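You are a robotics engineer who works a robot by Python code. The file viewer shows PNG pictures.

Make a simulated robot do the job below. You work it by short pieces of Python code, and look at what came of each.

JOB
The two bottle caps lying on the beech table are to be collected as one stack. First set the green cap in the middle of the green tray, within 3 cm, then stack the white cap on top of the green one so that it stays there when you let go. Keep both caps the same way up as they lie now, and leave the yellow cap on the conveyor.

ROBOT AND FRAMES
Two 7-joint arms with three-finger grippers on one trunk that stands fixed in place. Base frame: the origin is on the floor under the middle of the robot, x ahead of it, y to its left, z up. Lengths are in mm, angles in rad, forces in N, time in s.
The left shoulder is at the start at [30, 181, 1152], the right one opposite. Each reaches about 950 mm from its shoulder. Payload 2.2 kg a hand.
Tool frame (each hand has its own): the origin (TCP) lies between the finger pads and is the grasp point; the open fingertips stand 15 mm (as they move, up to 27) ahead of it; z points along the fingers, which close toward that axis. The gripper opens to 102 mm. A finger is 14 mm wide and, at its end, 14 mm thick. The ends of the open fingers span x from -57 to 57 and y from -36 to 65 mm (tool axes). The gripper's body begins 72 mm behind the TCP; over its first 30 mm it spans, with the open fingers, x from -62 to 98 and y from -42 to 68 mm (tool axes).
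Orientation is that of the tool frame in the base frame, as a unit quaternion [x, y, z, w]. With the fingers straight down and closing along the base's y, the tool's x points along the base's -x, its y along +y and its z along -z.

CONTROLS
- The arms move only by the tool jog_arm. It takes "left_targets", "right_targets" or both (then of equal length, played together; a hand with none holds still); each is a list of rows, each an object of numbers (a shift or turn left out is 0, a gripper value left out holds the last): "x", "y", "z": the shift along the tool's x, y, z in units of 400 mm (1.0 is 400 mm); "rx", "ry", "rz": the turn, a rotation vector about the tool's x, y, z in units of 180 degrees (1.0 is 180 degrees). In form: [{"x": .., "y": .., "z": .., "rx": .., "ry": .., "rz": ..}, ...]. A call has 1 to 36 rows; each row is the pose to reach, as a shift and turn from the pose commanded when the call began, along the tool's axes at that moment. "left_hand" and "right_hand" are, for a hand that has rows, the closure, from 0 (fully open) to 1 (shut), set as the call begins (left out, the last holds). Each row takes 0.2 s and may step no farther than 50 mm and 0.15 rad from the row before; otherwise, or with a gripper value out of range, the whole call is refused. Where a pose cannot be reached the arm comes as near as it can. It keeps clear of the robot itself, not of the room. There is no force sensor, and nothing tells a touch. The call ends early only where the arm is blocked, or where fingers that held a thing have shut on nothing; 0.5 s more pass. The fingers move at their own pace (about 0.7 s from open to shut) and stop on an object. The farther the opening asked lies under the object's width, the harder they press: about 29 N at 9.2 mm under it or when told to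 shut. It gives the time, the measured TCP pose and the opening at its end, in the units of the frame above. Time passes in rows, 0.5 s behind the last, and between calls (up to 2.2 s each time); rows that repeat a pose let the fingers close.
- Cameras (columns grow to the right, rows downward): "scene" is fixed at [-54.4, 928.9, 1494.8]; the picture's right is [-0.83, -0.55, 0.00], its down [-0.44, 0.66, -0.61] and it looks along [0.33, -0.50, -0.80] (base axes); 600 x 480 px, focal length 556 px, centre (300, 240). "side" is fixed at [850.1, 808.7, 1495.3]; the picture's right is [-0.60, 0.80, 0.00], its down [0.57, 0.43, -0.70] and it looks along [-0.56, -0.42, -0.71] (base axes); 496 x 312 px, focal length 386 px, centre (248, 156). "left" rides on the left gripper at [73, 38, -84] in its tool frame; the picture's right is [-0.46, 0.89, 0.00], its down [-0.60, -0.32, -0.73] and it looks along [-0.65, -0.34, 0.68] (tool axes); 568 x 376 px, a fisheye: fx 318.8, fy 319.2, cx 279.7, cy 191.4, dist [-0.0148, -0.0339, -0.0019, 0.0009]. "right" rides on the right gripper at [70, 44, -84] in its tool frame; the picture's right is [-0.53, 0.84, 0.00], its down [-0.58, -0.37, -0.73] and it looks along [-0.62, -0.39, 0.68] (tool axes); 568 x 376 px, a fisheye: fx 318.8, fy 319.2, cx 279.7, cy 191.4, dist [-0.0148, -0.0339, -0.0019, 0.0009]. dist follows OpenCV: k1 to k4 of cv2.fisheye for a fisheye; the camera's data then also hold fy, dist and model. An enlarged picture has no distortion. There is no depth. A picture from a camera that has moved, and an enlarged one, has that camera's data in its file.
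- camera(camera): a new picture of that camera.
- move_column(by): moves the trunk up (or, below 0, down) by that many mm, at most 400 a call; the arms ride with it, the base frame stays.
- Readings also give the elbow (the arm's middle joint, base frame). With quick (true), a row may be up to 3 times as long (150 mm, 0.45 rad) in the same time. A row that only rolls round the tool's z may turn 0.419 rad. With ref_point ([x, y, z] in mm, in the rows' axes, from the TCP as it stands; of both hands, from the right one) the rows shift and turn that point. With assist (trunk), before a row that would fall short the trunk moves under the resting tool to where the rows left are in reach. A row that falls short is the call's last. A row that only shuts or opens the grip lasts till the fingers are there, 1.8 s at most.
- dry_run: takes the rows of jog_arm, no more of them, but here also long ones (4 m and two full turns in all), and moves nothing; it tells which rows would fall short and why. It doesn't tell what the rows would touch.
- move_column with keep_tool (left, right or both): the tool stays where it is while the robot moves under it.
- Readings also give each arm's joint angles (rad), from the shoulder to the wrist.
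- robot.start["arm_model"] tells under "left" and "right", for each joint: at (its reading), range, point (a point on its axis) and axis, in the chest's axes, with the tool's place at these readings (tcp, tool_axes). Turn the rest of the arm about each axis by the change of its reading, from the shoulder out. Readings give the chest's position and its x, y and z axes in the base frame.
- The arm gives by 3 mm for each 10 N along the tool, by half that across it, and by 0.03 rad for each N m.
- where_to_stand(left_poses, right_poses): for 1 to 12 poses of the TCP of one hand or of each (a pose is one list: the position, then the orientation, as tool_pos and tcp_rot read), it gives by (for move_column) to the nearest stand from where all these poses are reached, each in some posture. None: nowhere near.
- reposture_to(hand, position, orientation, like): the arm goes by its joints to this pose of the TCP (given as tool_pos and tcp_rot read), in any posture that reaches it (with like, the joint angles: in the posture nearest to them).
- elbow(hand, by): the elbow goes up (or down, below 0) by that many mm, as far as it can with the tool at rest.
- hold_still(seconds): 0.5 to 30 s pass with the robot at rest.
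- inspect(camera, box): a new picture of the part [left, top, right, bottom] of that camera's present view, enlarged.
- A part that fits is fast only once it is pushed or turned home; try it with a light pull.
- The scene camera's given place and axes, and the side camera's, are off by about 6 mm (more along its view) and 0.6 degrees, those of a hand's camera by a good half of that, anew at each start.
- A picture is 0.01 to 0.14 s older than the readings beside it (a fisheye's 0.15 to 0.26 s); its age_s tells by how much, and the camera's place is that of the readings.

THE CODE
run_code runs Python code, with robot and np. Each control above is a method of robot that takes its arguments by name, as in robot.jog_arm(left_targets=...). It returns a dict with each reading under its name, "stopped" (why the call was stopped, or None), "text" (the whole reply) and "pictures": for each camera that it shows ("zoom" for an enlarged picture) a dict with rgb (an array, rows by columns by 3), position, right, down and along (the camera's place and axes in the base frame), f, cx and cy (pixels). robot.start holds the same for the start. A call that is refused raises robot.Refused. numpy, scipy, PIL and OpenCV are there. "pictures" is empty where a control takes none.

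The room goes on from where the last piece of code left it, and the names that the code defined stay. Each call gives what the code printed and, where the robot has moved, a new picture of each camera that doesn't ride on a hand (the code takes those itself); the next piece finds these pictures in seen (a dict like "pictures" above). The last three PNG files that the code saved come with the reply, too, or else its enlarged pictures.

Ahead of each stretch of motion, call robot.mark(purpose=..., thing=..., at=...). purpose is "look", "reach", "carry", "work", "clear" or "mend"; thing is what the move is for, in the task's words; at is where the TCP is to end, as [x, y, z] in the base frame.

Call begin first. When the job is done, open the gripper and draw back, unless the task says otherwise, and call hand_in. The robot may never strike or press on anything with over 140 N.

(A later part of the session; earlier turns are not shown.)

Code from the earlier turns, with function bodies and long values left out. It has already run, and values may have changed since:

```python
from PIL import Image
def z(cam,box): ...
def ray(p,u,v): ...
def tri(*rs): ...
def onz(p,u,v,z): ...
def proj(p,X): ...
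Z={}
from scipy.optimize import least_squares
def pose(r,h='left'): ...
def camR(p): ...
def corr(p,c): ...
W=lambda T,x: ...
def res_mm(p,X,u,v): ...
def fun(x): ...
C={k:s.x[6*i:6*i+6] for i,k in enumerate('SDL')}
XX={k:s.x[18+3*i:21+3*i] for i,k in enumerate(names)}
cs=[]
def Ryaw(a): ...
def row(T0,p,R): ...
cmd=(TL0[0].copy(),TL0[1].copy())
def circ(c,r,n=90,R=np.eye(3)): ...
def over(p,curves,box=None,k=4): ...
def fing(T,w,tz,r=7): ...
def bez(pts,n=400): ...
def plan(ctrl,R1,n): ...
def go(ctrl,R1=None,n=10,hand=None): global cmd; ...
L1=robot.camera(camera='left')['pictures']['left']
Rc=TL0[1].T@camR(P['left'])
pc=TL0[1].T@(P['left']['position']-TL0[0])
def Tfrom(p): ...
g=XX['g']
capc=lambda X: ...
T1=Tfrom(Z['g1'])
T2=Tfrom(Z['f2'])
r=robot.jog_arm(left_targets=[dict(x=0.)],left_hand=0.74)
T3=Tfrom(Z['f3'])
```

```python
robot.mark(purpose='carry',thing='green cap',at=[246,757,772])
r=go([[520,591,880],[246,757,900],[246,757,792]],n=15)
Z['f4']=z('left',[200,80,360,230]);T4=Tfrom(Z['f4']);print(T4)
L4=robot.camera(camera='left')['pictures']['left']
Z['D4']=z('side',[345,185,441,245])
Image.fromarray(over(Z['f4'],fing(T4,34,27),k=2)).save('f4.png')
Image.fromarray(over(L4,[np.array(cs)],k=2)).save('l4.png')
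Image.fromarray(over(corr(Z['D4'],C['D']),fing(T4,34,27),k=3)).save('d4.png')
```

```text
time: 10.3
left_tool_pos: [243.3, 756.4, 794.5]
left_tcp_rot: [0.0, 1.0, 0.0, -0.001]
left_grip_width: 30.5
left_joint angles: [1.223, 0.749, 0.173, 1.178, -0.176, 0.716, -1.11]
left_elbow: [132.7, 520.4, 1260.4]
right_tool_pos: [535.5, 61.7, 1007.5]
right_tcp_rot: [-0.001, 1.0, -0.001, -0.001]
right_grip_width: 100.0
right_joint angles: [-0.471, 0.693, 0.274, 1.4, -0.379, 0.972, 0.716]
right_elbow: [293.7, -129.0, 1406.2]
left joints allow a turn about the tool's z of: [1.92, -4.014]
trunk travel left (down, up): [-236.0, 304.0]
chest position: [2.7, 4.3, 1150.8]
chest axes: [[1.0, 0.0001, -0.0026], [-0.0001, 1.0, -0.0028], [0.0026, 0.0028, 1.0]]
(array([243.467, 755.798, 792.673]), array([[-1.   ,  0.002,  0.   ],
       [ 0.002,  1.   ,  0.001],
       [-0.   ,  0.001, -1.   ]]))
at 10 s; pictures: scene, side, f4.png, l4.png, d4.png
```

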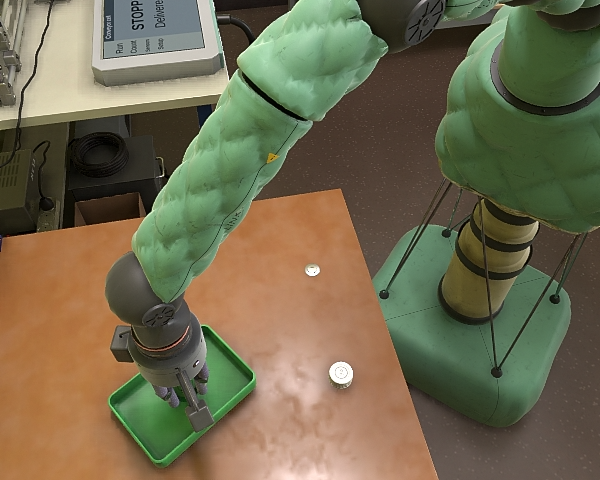

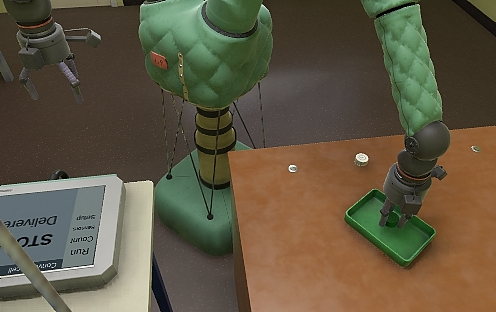

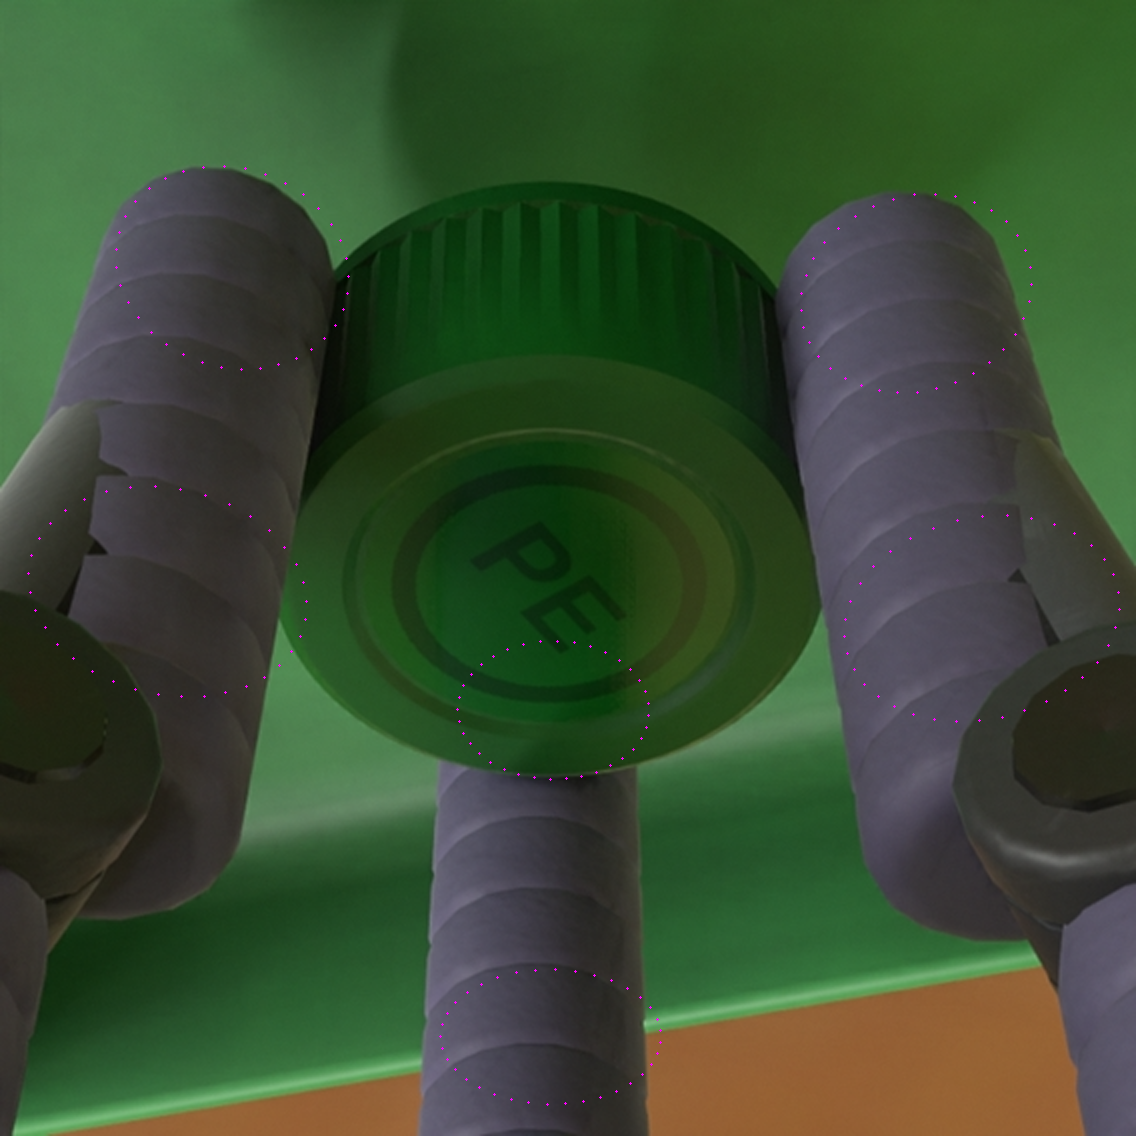

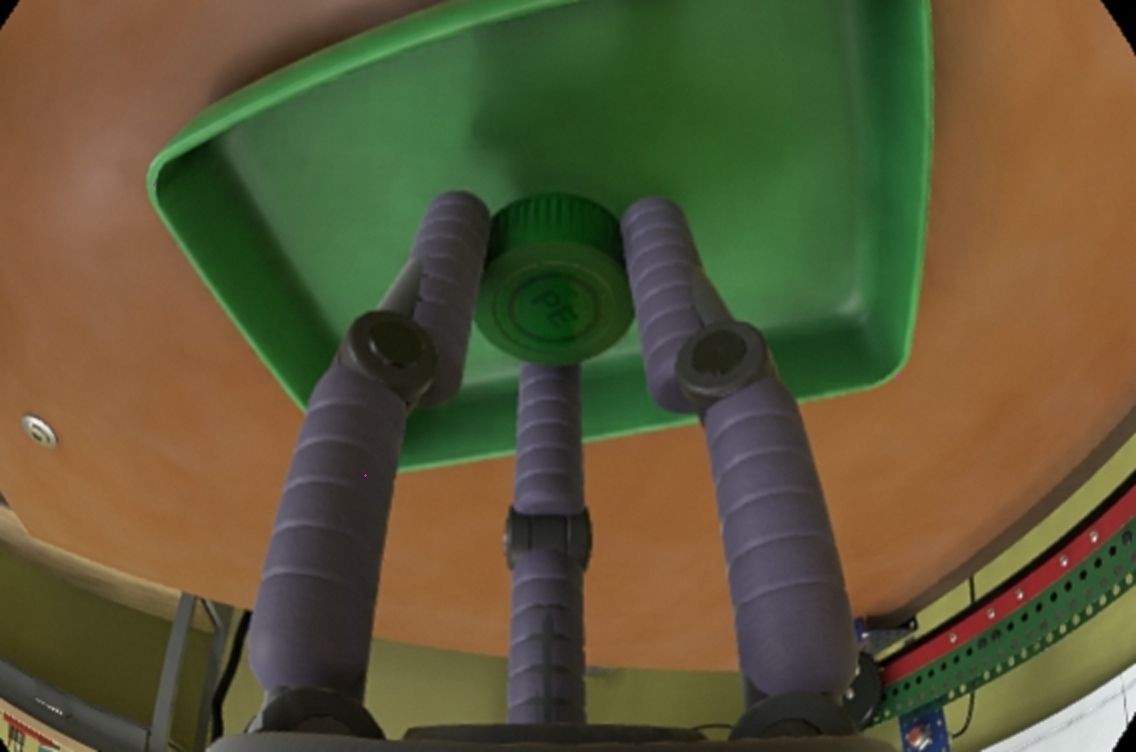

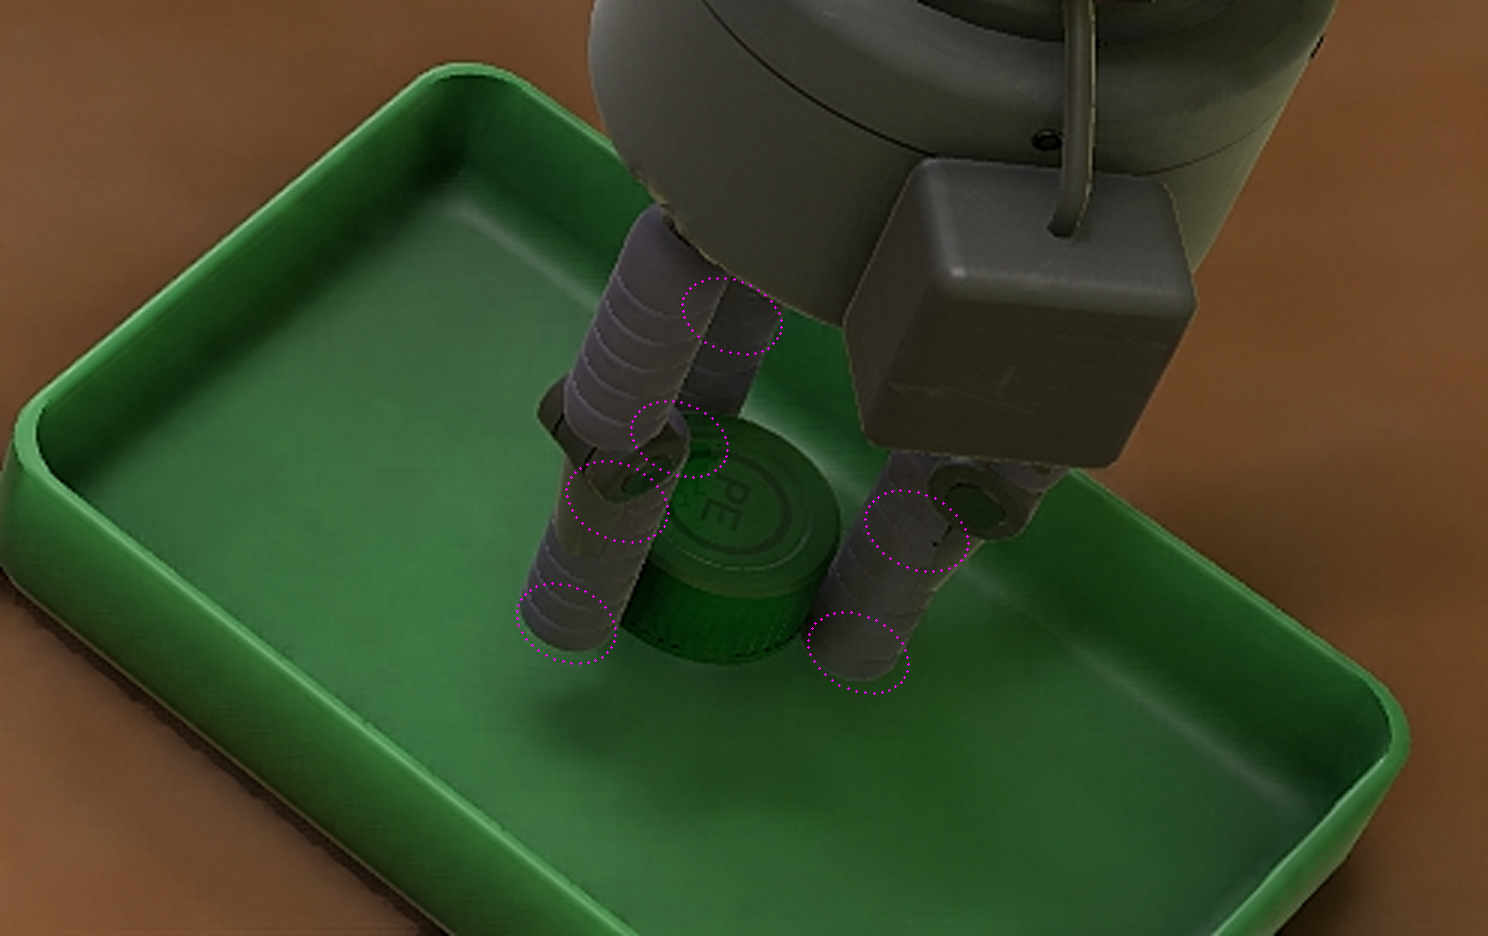

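```python
robot.mark(purpose='carry',thing='green cap',at=[246,757,771])
r=go([[247.5,757.5,769]],n=4)
Z['f5']=z('left',[200,80,360,230]);T5=Tfrom(Z['f5']);print(T5)
Z['D5']=z('side',[345,185,441,245])
Image.fromarray(over(Z['f5'],[],k=2)).save('f5.png')
Image.fromarray(over(corr(Z['D5'],C['D']),[],k=3)).save('d5.png')
```

```text
time: 11.5
left_tool_pos: [245.0, 756.0, 772.4]
left_tcp_rot: [0.0, 1.0, 0.0, -0.001]
left_grip_width: 30.5
left_joint angles: [1.223, 0.798, 0.175, 1.143, -0.18, 0.7, -1.107]
left_elbow: [133.6, 524.2, 1243.6]
right_tool_pos: [535.5, 61.7, 1007.5]
right_tcp_rot: [-0.001, 1.0, -0.001, -0.001]
right_grip_width: 100.0
right_joint angles: [-0.471, 0.693, 0.274, 1.4, -0.379, 0.972, 0.716]
right_elbow: [293.7, -129.0, 1406.2]
left joints allow a turn about the tool's z of: [1.92, -4.014]
trunk travel left (down, up): [-236.0, 304.0]
chest position: [2.7, 4.3, 1150.8]
chest axes: [[1.0, 0.0, -0.0026], [0.0, 1.0, -0.0028], [0.0026, 0.0028, 1.0]]
(array([245.755, 756.02 , 771.371]), array([[-1.   ,  0.002,  0.003],
       [ 0.002,  1.   ,  0.001],
       [-0.003,  0.001, -1.   ]]))
at 11 s; pictures: scene, side, f5.png, d5.png
```

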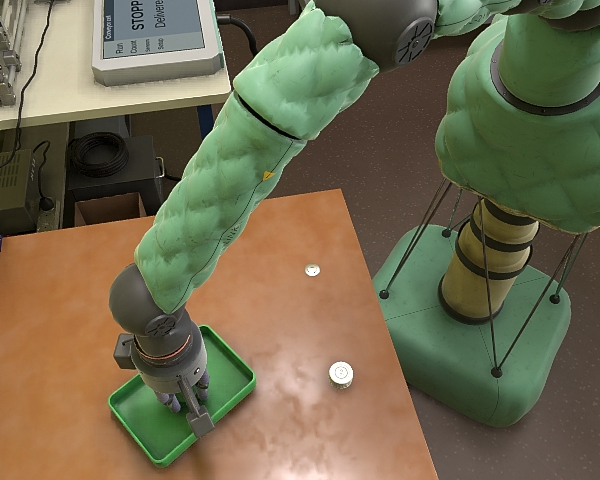

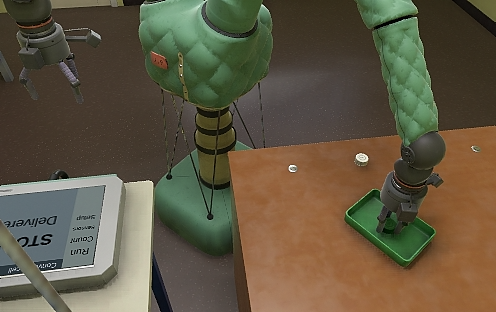

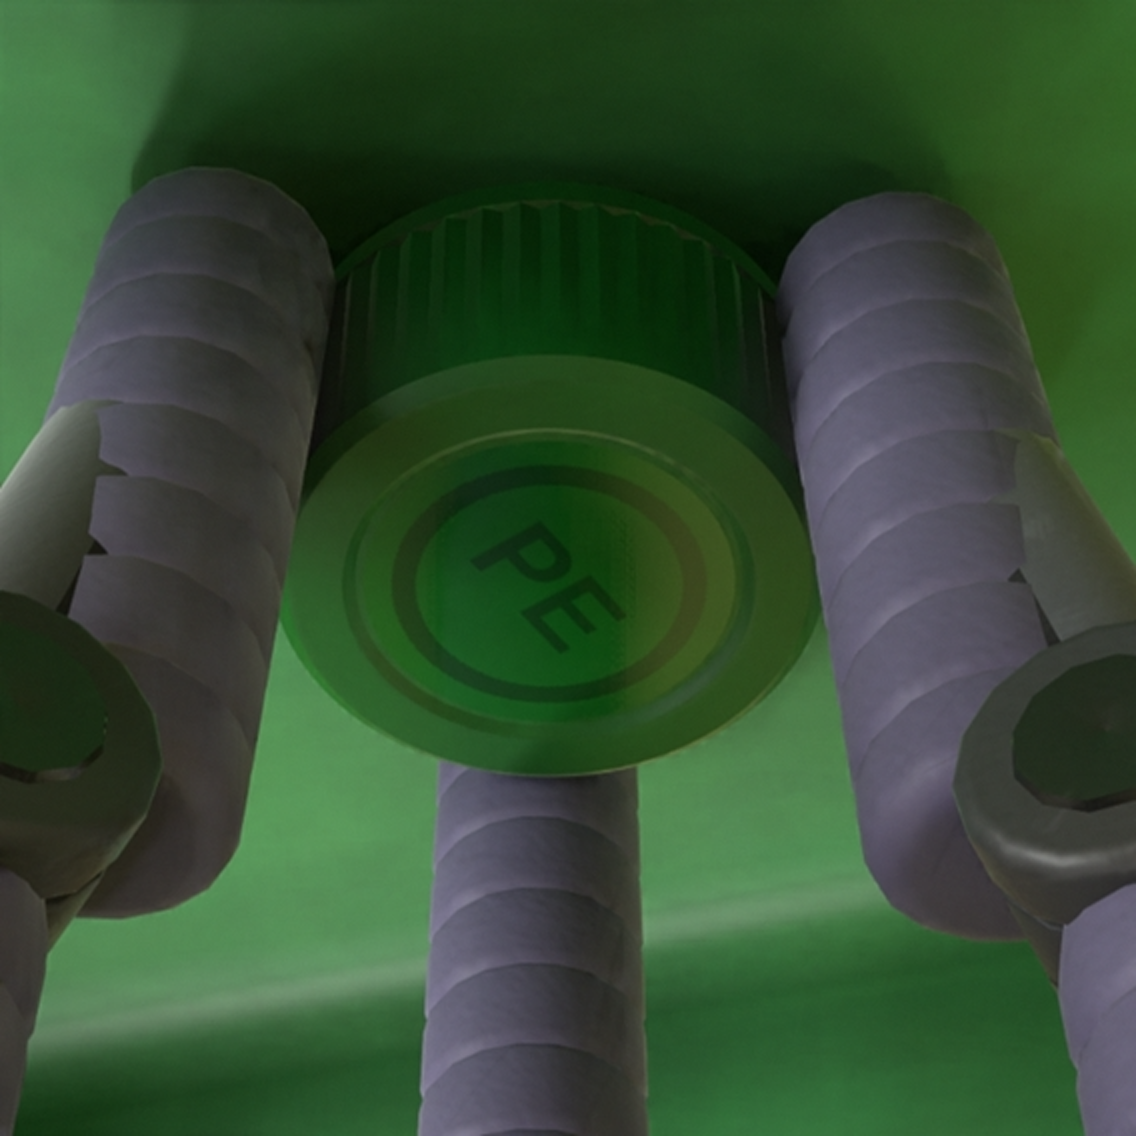

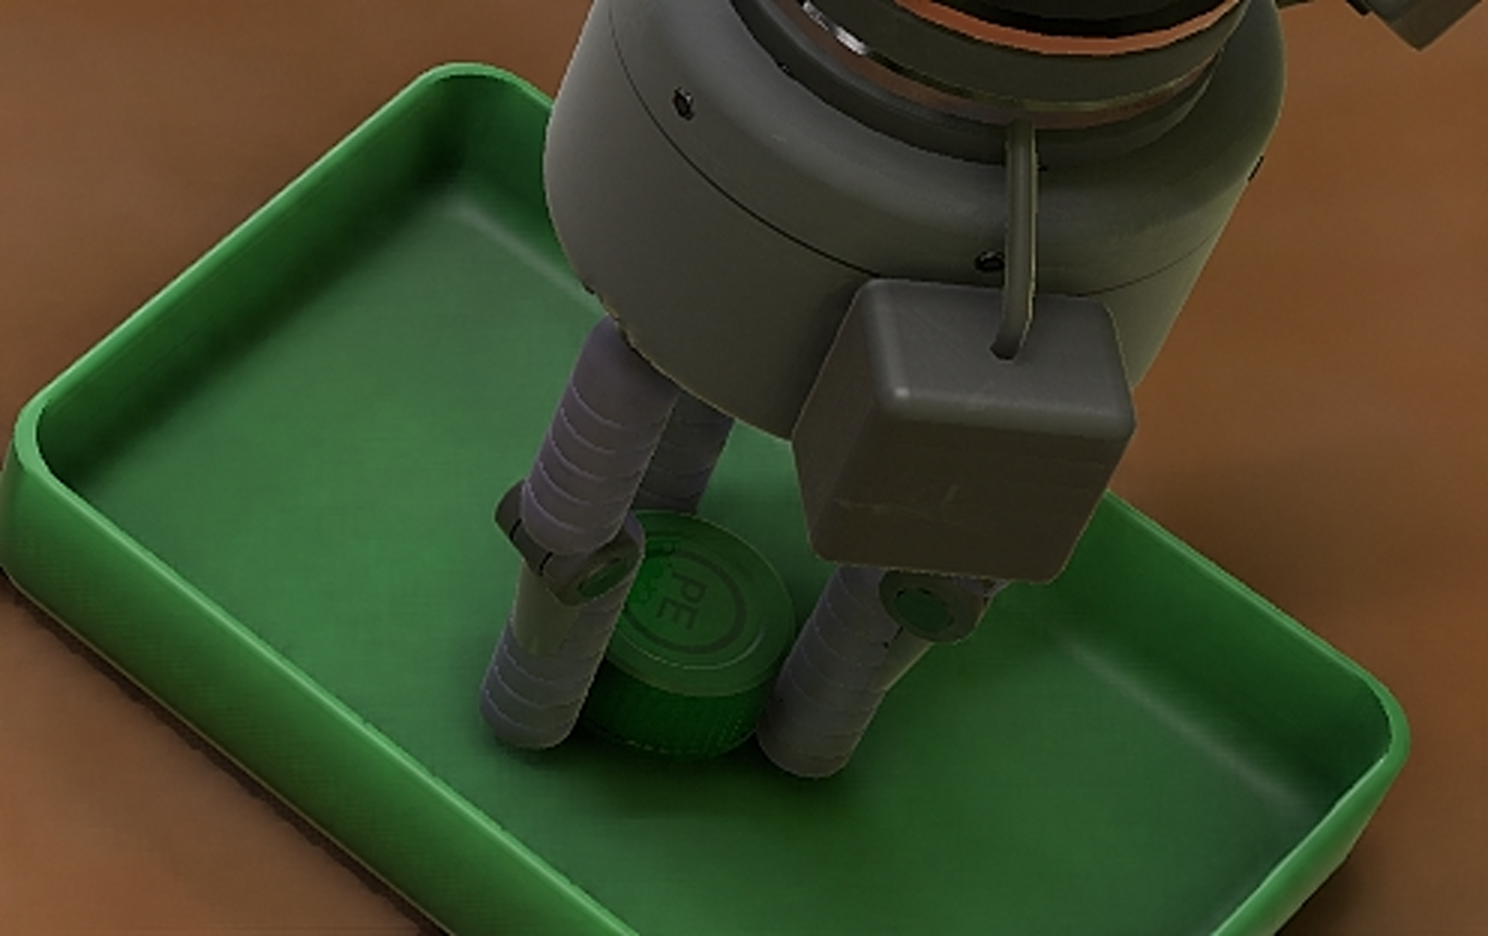

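```python
robot.mark(purpose='clear',thing='green cap',at=[246,757,771])
r=robot.jog_arm(left_targets=[dict(x=0.)],left_hand=0.4);print(r['text'])
Z['f6']=z('left',[200,80,360,230]);T6=Tfrom(Z['f6']);print(T6)
Z['D6']=z('side',[345,185,441,245])
Image.fromarray(over(Z['f6'],[],k=2)).save('f6.png')
Image.fromarray(over(corr(Z['D6'],C['D']),[],k=3)).save('d6.png')
```

```text
time: 12.2
left_tool_pos: [245.5, 756.0, 772.4]
left_tcp_rot: [0.0, 1.0, -0.001, -0.001]
left_grip_width: 59.1
left_joint angles: [1.223, 0.799, 0.175, 1.141, -0.18, 0.702, -1.105]
left_elbow: [133.4, 524.0, 1244.0]
right_tool_pos: [535.5, 61.7, 1007.4]
right_tcp_rot: [-0.001, 1.0, -0.001, -0.001]
right_grip_width: 100.0
right_joint angles: [-0.471, 0.693, 0.274, 1.4, -0.379, 0.972, 0.716]
right_elbow: [293.7, -129.0, 1406.2]
left joints allow a turn about the tool's z of: [1.92, -4.014]
trunk travel left (down, up): [-236.0, 304.0]
chest position: [2.7, 4.3, 1150.8]
chest axes: [[1.0, 0.0, -0.0026], [0.0, 1.0, -0.0028], [0.0026, 0.0028, 1.0]]
(array([246.176, 756.04 , 771.339]), array([[-1.   ,  0.002,  0.002],
       [ 0.002,  1.   ,  0.   ],
       [-0.002,  0.   , -1.   ]]))
at 12 s; pictures: scene, side, f6.png, d6.png
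```

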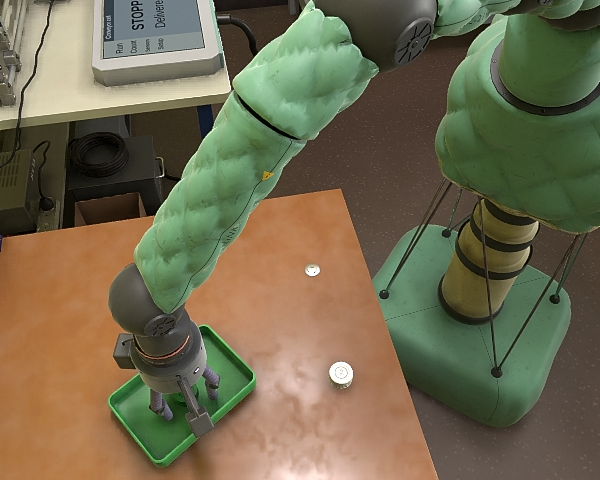

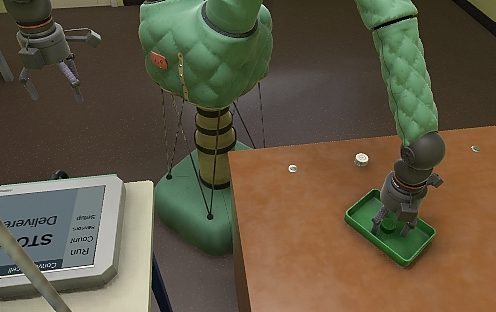

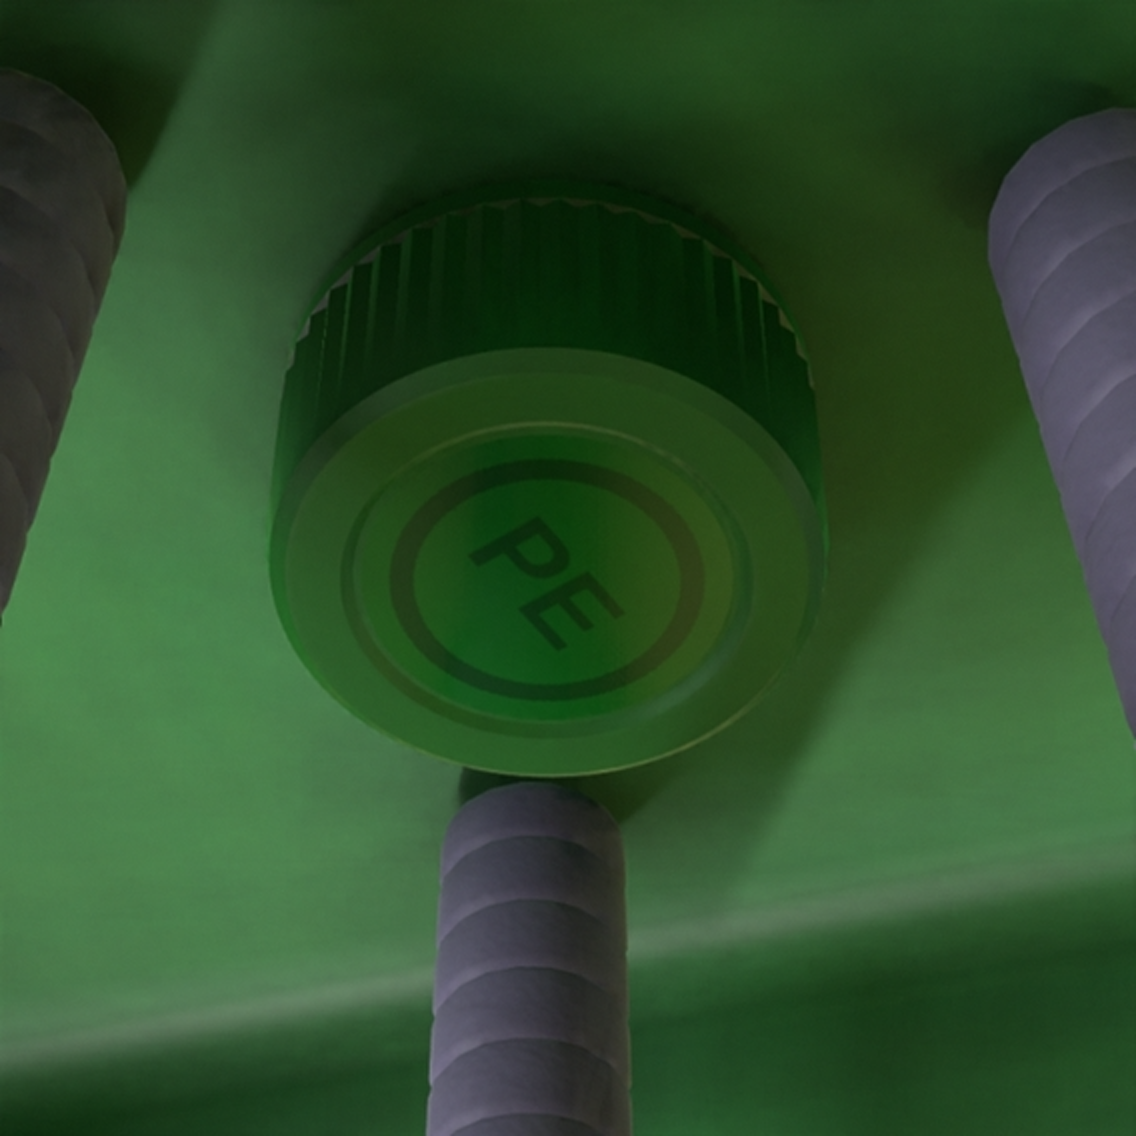

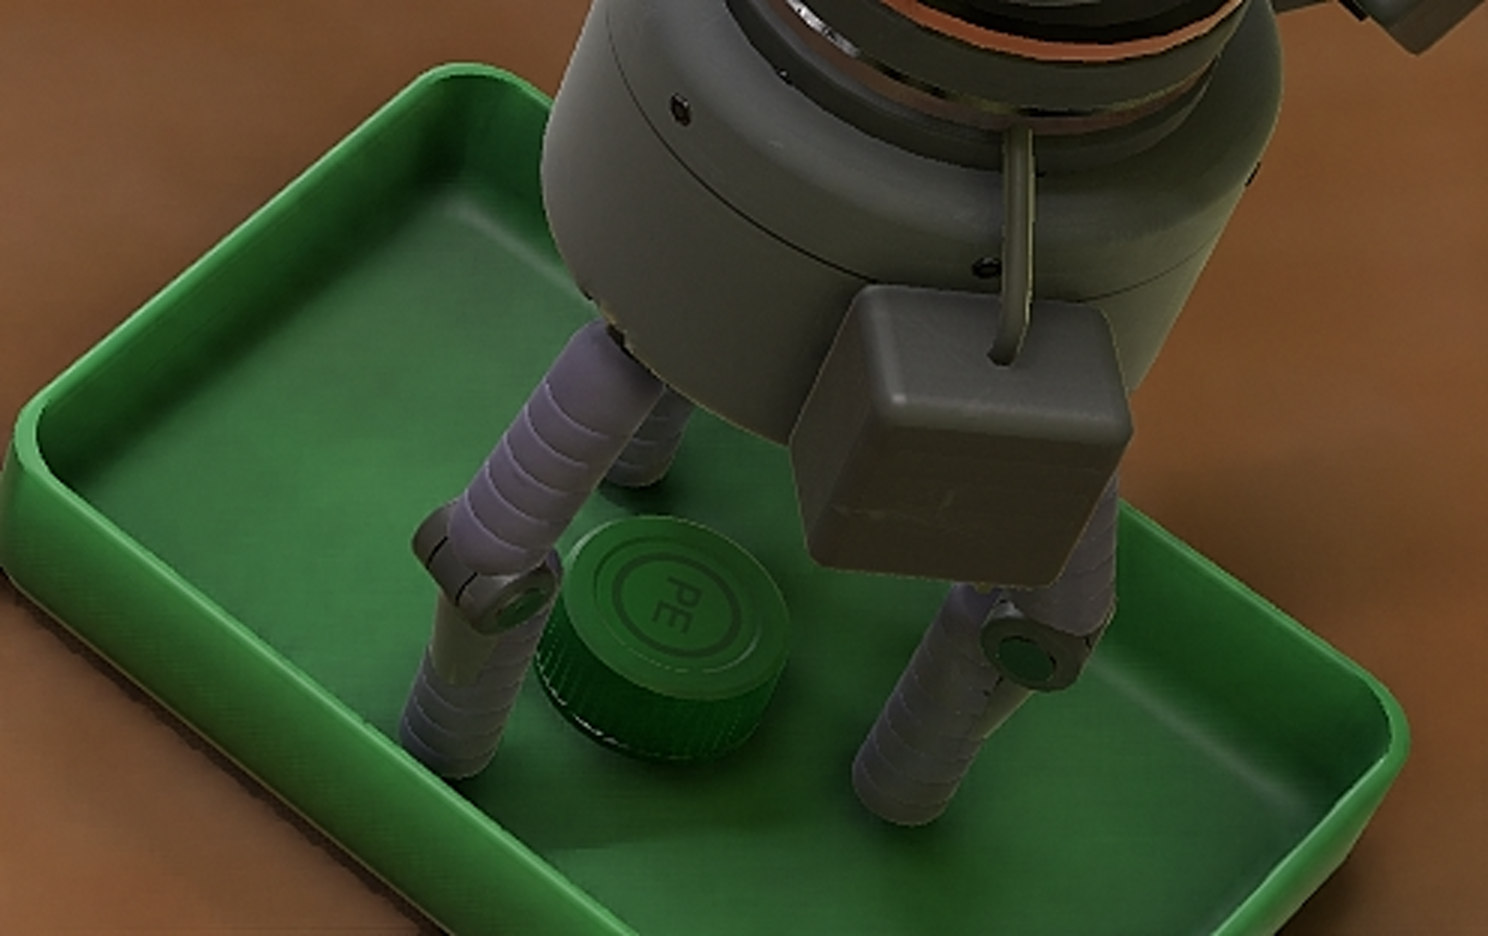

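```python
robot.mark(purpose='reach',thing='white cap',at=[81,613,769])
r=go([[247.5,757.5,890],[83,614,890],[83,614,800]],n=12)
Z['f7']=z('left',[170,30,390,230]);T7=Tfrom(Z['f7']);print(T7)
Z['D7']=z('side',[322,120,405,172])
w=XX['w']
Image.fromarray(over(Z['f7'],capc(w),k=2)).save('f7.png')
Image.fromarray(over(corr(Z['D7'],C['D']),fing(T7,62,25)+capc(w),k=3)).save('d7.png')
```

```text
time: 15.2
left_tool_pos: [81.2, 611.1, 803.0]
left_tcp_rot: [0.0, 1.0, -0.001, -0.001]
left_grip_width: 59.1
left_joint angles: [1.459, 0.347, 0.353, 1.82, -0.134, 0.276, -1.337]
left_elbow: [54.3, 481.6, 1356.5]
right_tool_pos: [534.8, 62.7, 1007.7]
right_tcp_rot: [-0.001, 1.0, -0.001, -0.001]
right_grip_width: 100.0
right_joint angles: [-0.469, 0.695, 0.274, 1.398, -0.379, 0.972, 0.716]
right_elbow: [292.1, -130.4, 1404.4]
left joints allow a turn about the tool's z of: [1.571, -4.363]
trunk travel left (down, up): [-236.0, 304.0]
chest position: [2.6, 2.9, 1151.6]
chest axes: [[1.0, 0.0, -0.0021], [0.0, 1.0, -0.0023], [0.0021, 0.0023, 1.0]]
(array([ 81.981, 610.485, 801.645]), array([[-1.   ,  0.   , -0.   ],
       [ 0.   ,  1.   ,  0.001],
       [ 0.   ,  0.001, -1.   ]]))
at 15 s; pictures: scene, side, f7.png, d7.png
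```

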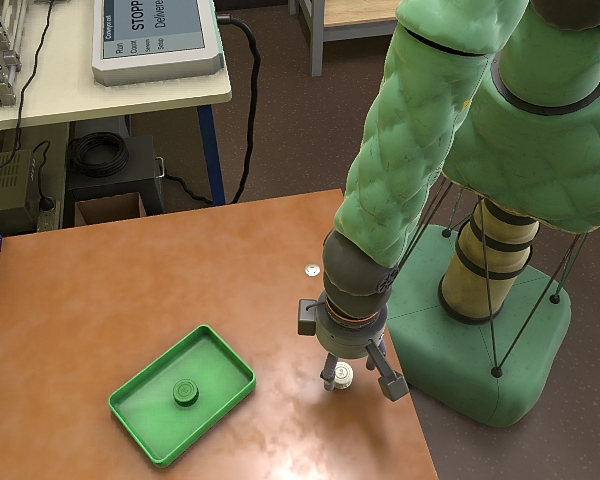

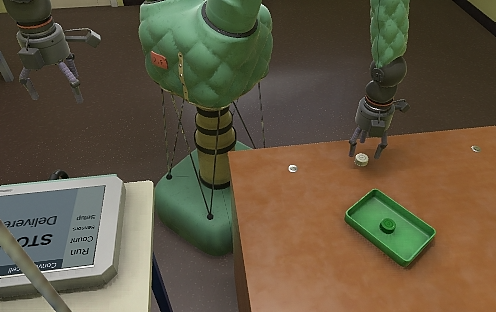

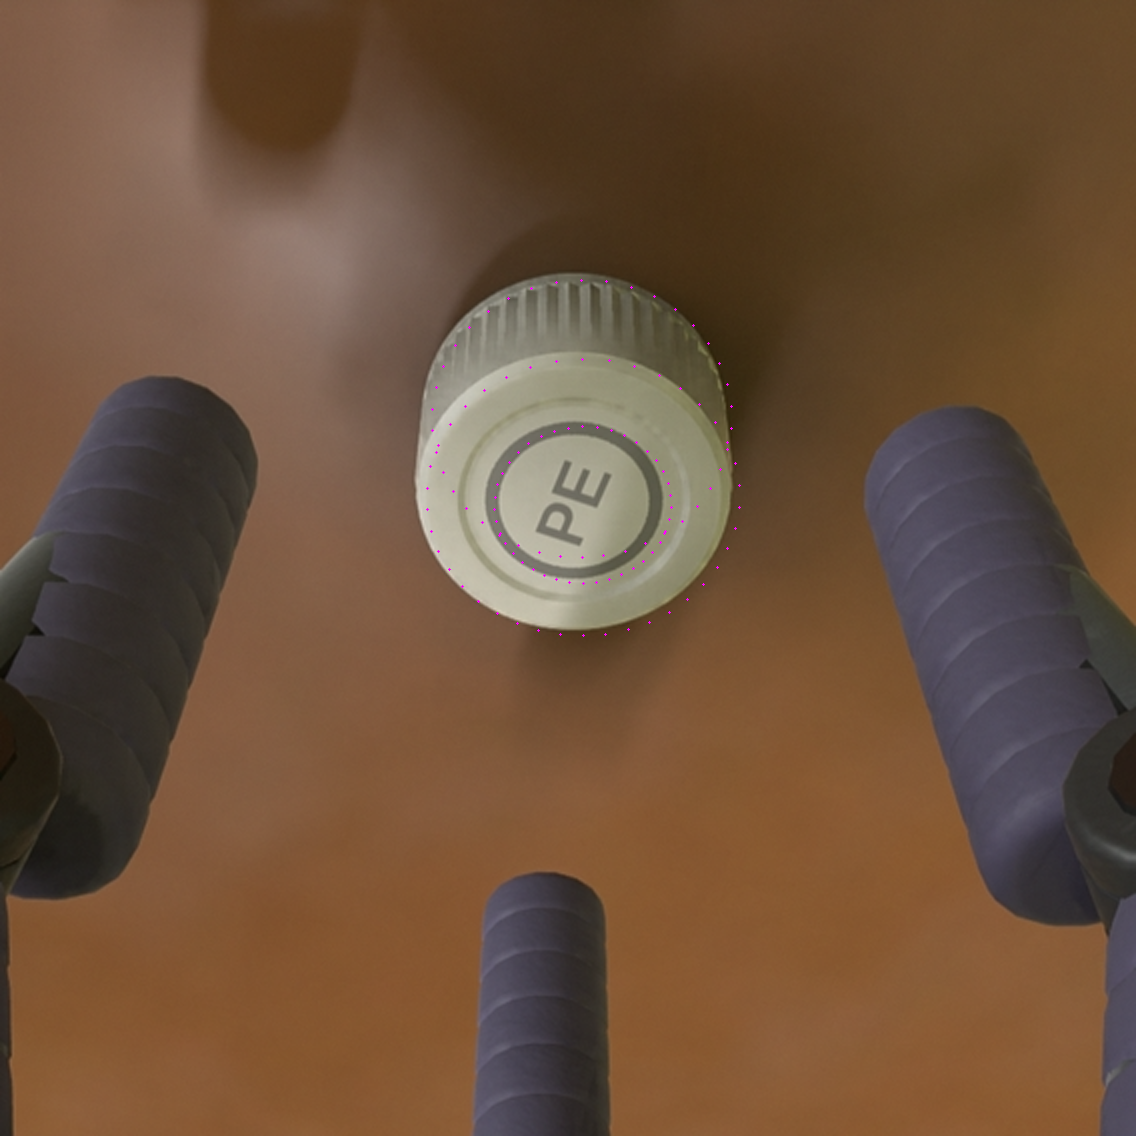

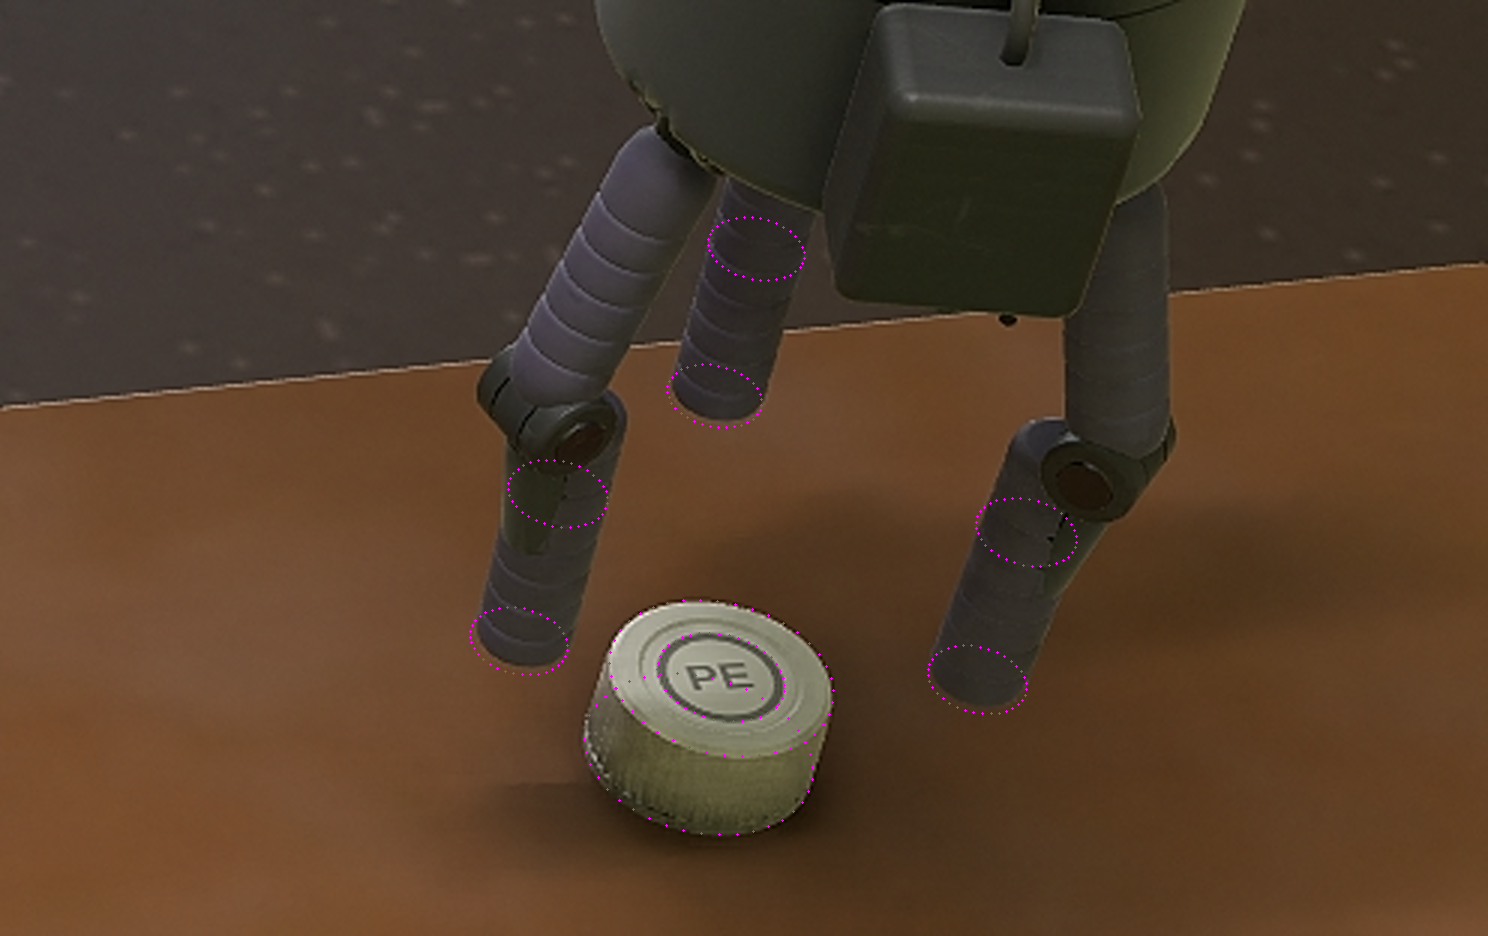

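```python
def toolcam(p):
    q=dict(p);q['position']=pc;q['right'],q['down'],q['along']=Rc.T;return q
def fitbox(p,boxes,k=2):
    q=toolcam(p)
    def f(X):
        o=[]
        for r_,b in boxes:
            u=proj(q,circ(X,r_,360))*k
            o+=list(np.array([u[:,0].min(),u[:,0].max(),u[:,1].min(),u[:,1].max()])-b)
        return np.array(o)
    s=least_squares(f,[0,0,20.]);return s.x,s.fun
print('f2',fitbox(Z['f2'],[(9.35,[450,663,532,696]),(16.5,[368,746,456,748])]))
print('f3',fitbox(Z['f3'],[(9.35,[393,704,453,693])]))
print('f6',fitbox(Z['f6'],[(9.35,[390,705,459,701]),(16.5,[270,827,347,777])]))
print('f7',fitbox(Z['f7'],[(9.35,[486,663,421,578]),(16.5,[416,732,351,630])]))
print('g1',fitbox(Z['g1'],[(9.35,[371,777,508,882]),(16.5,[214,936,343,1004])]))
```

```text
f2 (array([ 0.761, -0.626, 13.246]), array([ 0.062,  0.476, -1.547, -1.047, -0.146, -0.388,  1.271,  1.341]))
f3 (array([ 1.086, -0.714, 12.86 ]), array([-0.094,  0.094,  0.115, -0.128]))
f6 (array([ 1.774, -0.37 , 11.478]), array([ 0.579,  0.503, -2.024, -1.944, -0.78 , -0.295,  2.02 ,  1.917]))
f7 (array([ 1.978,  1.796, 46.609]), array([-0.789,  0.238, -0.946, -0.319,  0.839, -0.29 ,  0.454,  0.868]))
g1 (array([ 0.977,  0.782, 61.495]), array([-0.348,  1.281, -2.093, -2.403,  0.166, -1.096,  1.764,  2.778]))
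at 15 s; pictures: none, as the robot has not moved
```

```python
robot.mark(purpose='reach',thing='white cap',at=[81,613,770])
r=go([cmd[0]+[-0.8,2.2,-33]],n=4)
Z['f8']=z('left',[200,80,360,230])
assert r['stopped'] is None and abs(r['left_tool_pos'][2]-770)<2
r=robot.jog_arm(left_targets=[dict(x=0.)],left_hand=0.73);print(r['text'])
Z['f9']=z('left',[200,80,360,230]);T9=Tfrom(Z['f9']);print(T9)
Image.fromarray(over(Z['f9'],[],k=2)).save('f9.png')
Z['S9']=z('scene',[136,350,236,430]);Z['D9']=z('side',[345,185,441,245])
Image.fromarray(over(Z['S9'],[],k=2)).save('s9.png')
Image.fromarray(over(Z['D9'],[],k=3)).save('d9.png')
```

```text
time: 16.3
left_tool_pos: [80.2, 614.8, 771.7]
left_tcp_rot: [0.0, 1.0, -0.001, -0.001]
left_grip_width: 59.1
left_joint angles: [1.464, 0.424, 0.37, 1.765, -0.15, 0.237, -1.323]
left_elbow: [53.4, 498.4, 1330.9]
right_tool_pos: [534.9, 62.9, 1007.7]
right_tcp_rot: [-0.001, 1.0, -0.001, -0.001]
right_grip_width: 100.0
right_joint angles: [-0.469, 0.695, 0.274, 1.398, -0.379, 0.972, 0.716]
right_elbow: [292.1, -130.4, 1404.4]
left joints allow a turn about the tool's z of: [1.571, -4.363]
trunk travel left (down, up): [-236.0, 304.0]
chest position: [2.6, 3.1, 1151.6]
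chest axes: [[1.0, 0.0, -0.0021], [0.0, 1.0, -0.0024], [0.0021, 0.0024, 1.0]]
time: 17.1
left_tool_pos: [80.1, 615.1, 771.2]
left_tcp_rot: [0.0, 1.0, -0.001, -0.002]
left_grip_width: 30.8
left_joint angles: [1.463, 0.426, 0.37, 1.761, -0.154, 0.239, -1.319]
left_elbow: [56.3, 497.1, 1330.8]
right_tool_pos: [534.9, 62.9, 1007.7]
right_tcp_rot: [-0.001, 1.0, -0.001, -0.001]
right_grip_width: 100.0
right_joint angles: [-0.469, 0.695, 0.274, 1.398, -0.379, 0.972, 0.716]
right_elbow: [292.1, -130.4, 1404.4]
left joints allow a turn about the tool's z of: [1.571, -4.363]
trunk travel left (down, up): [-236.0, 304.0]
chest position: [2.7, 3.0, 1151.6]
chest axes: [[1.0, 0.0, -0.0021], [0.0, 1.0, -0.0024], [0.0021, 0.0024, 1.0]]
(array([ 82.681, 613.297, 770.481]), array([[-1.   ,  0.004,  0.   ],
       [ 0.004,  1.   , -0.002],
       [-0.   , -0.002, -1.   ]]))
at 17 s; pictures: scene, side, f9.png, s9.png, d9.png
```

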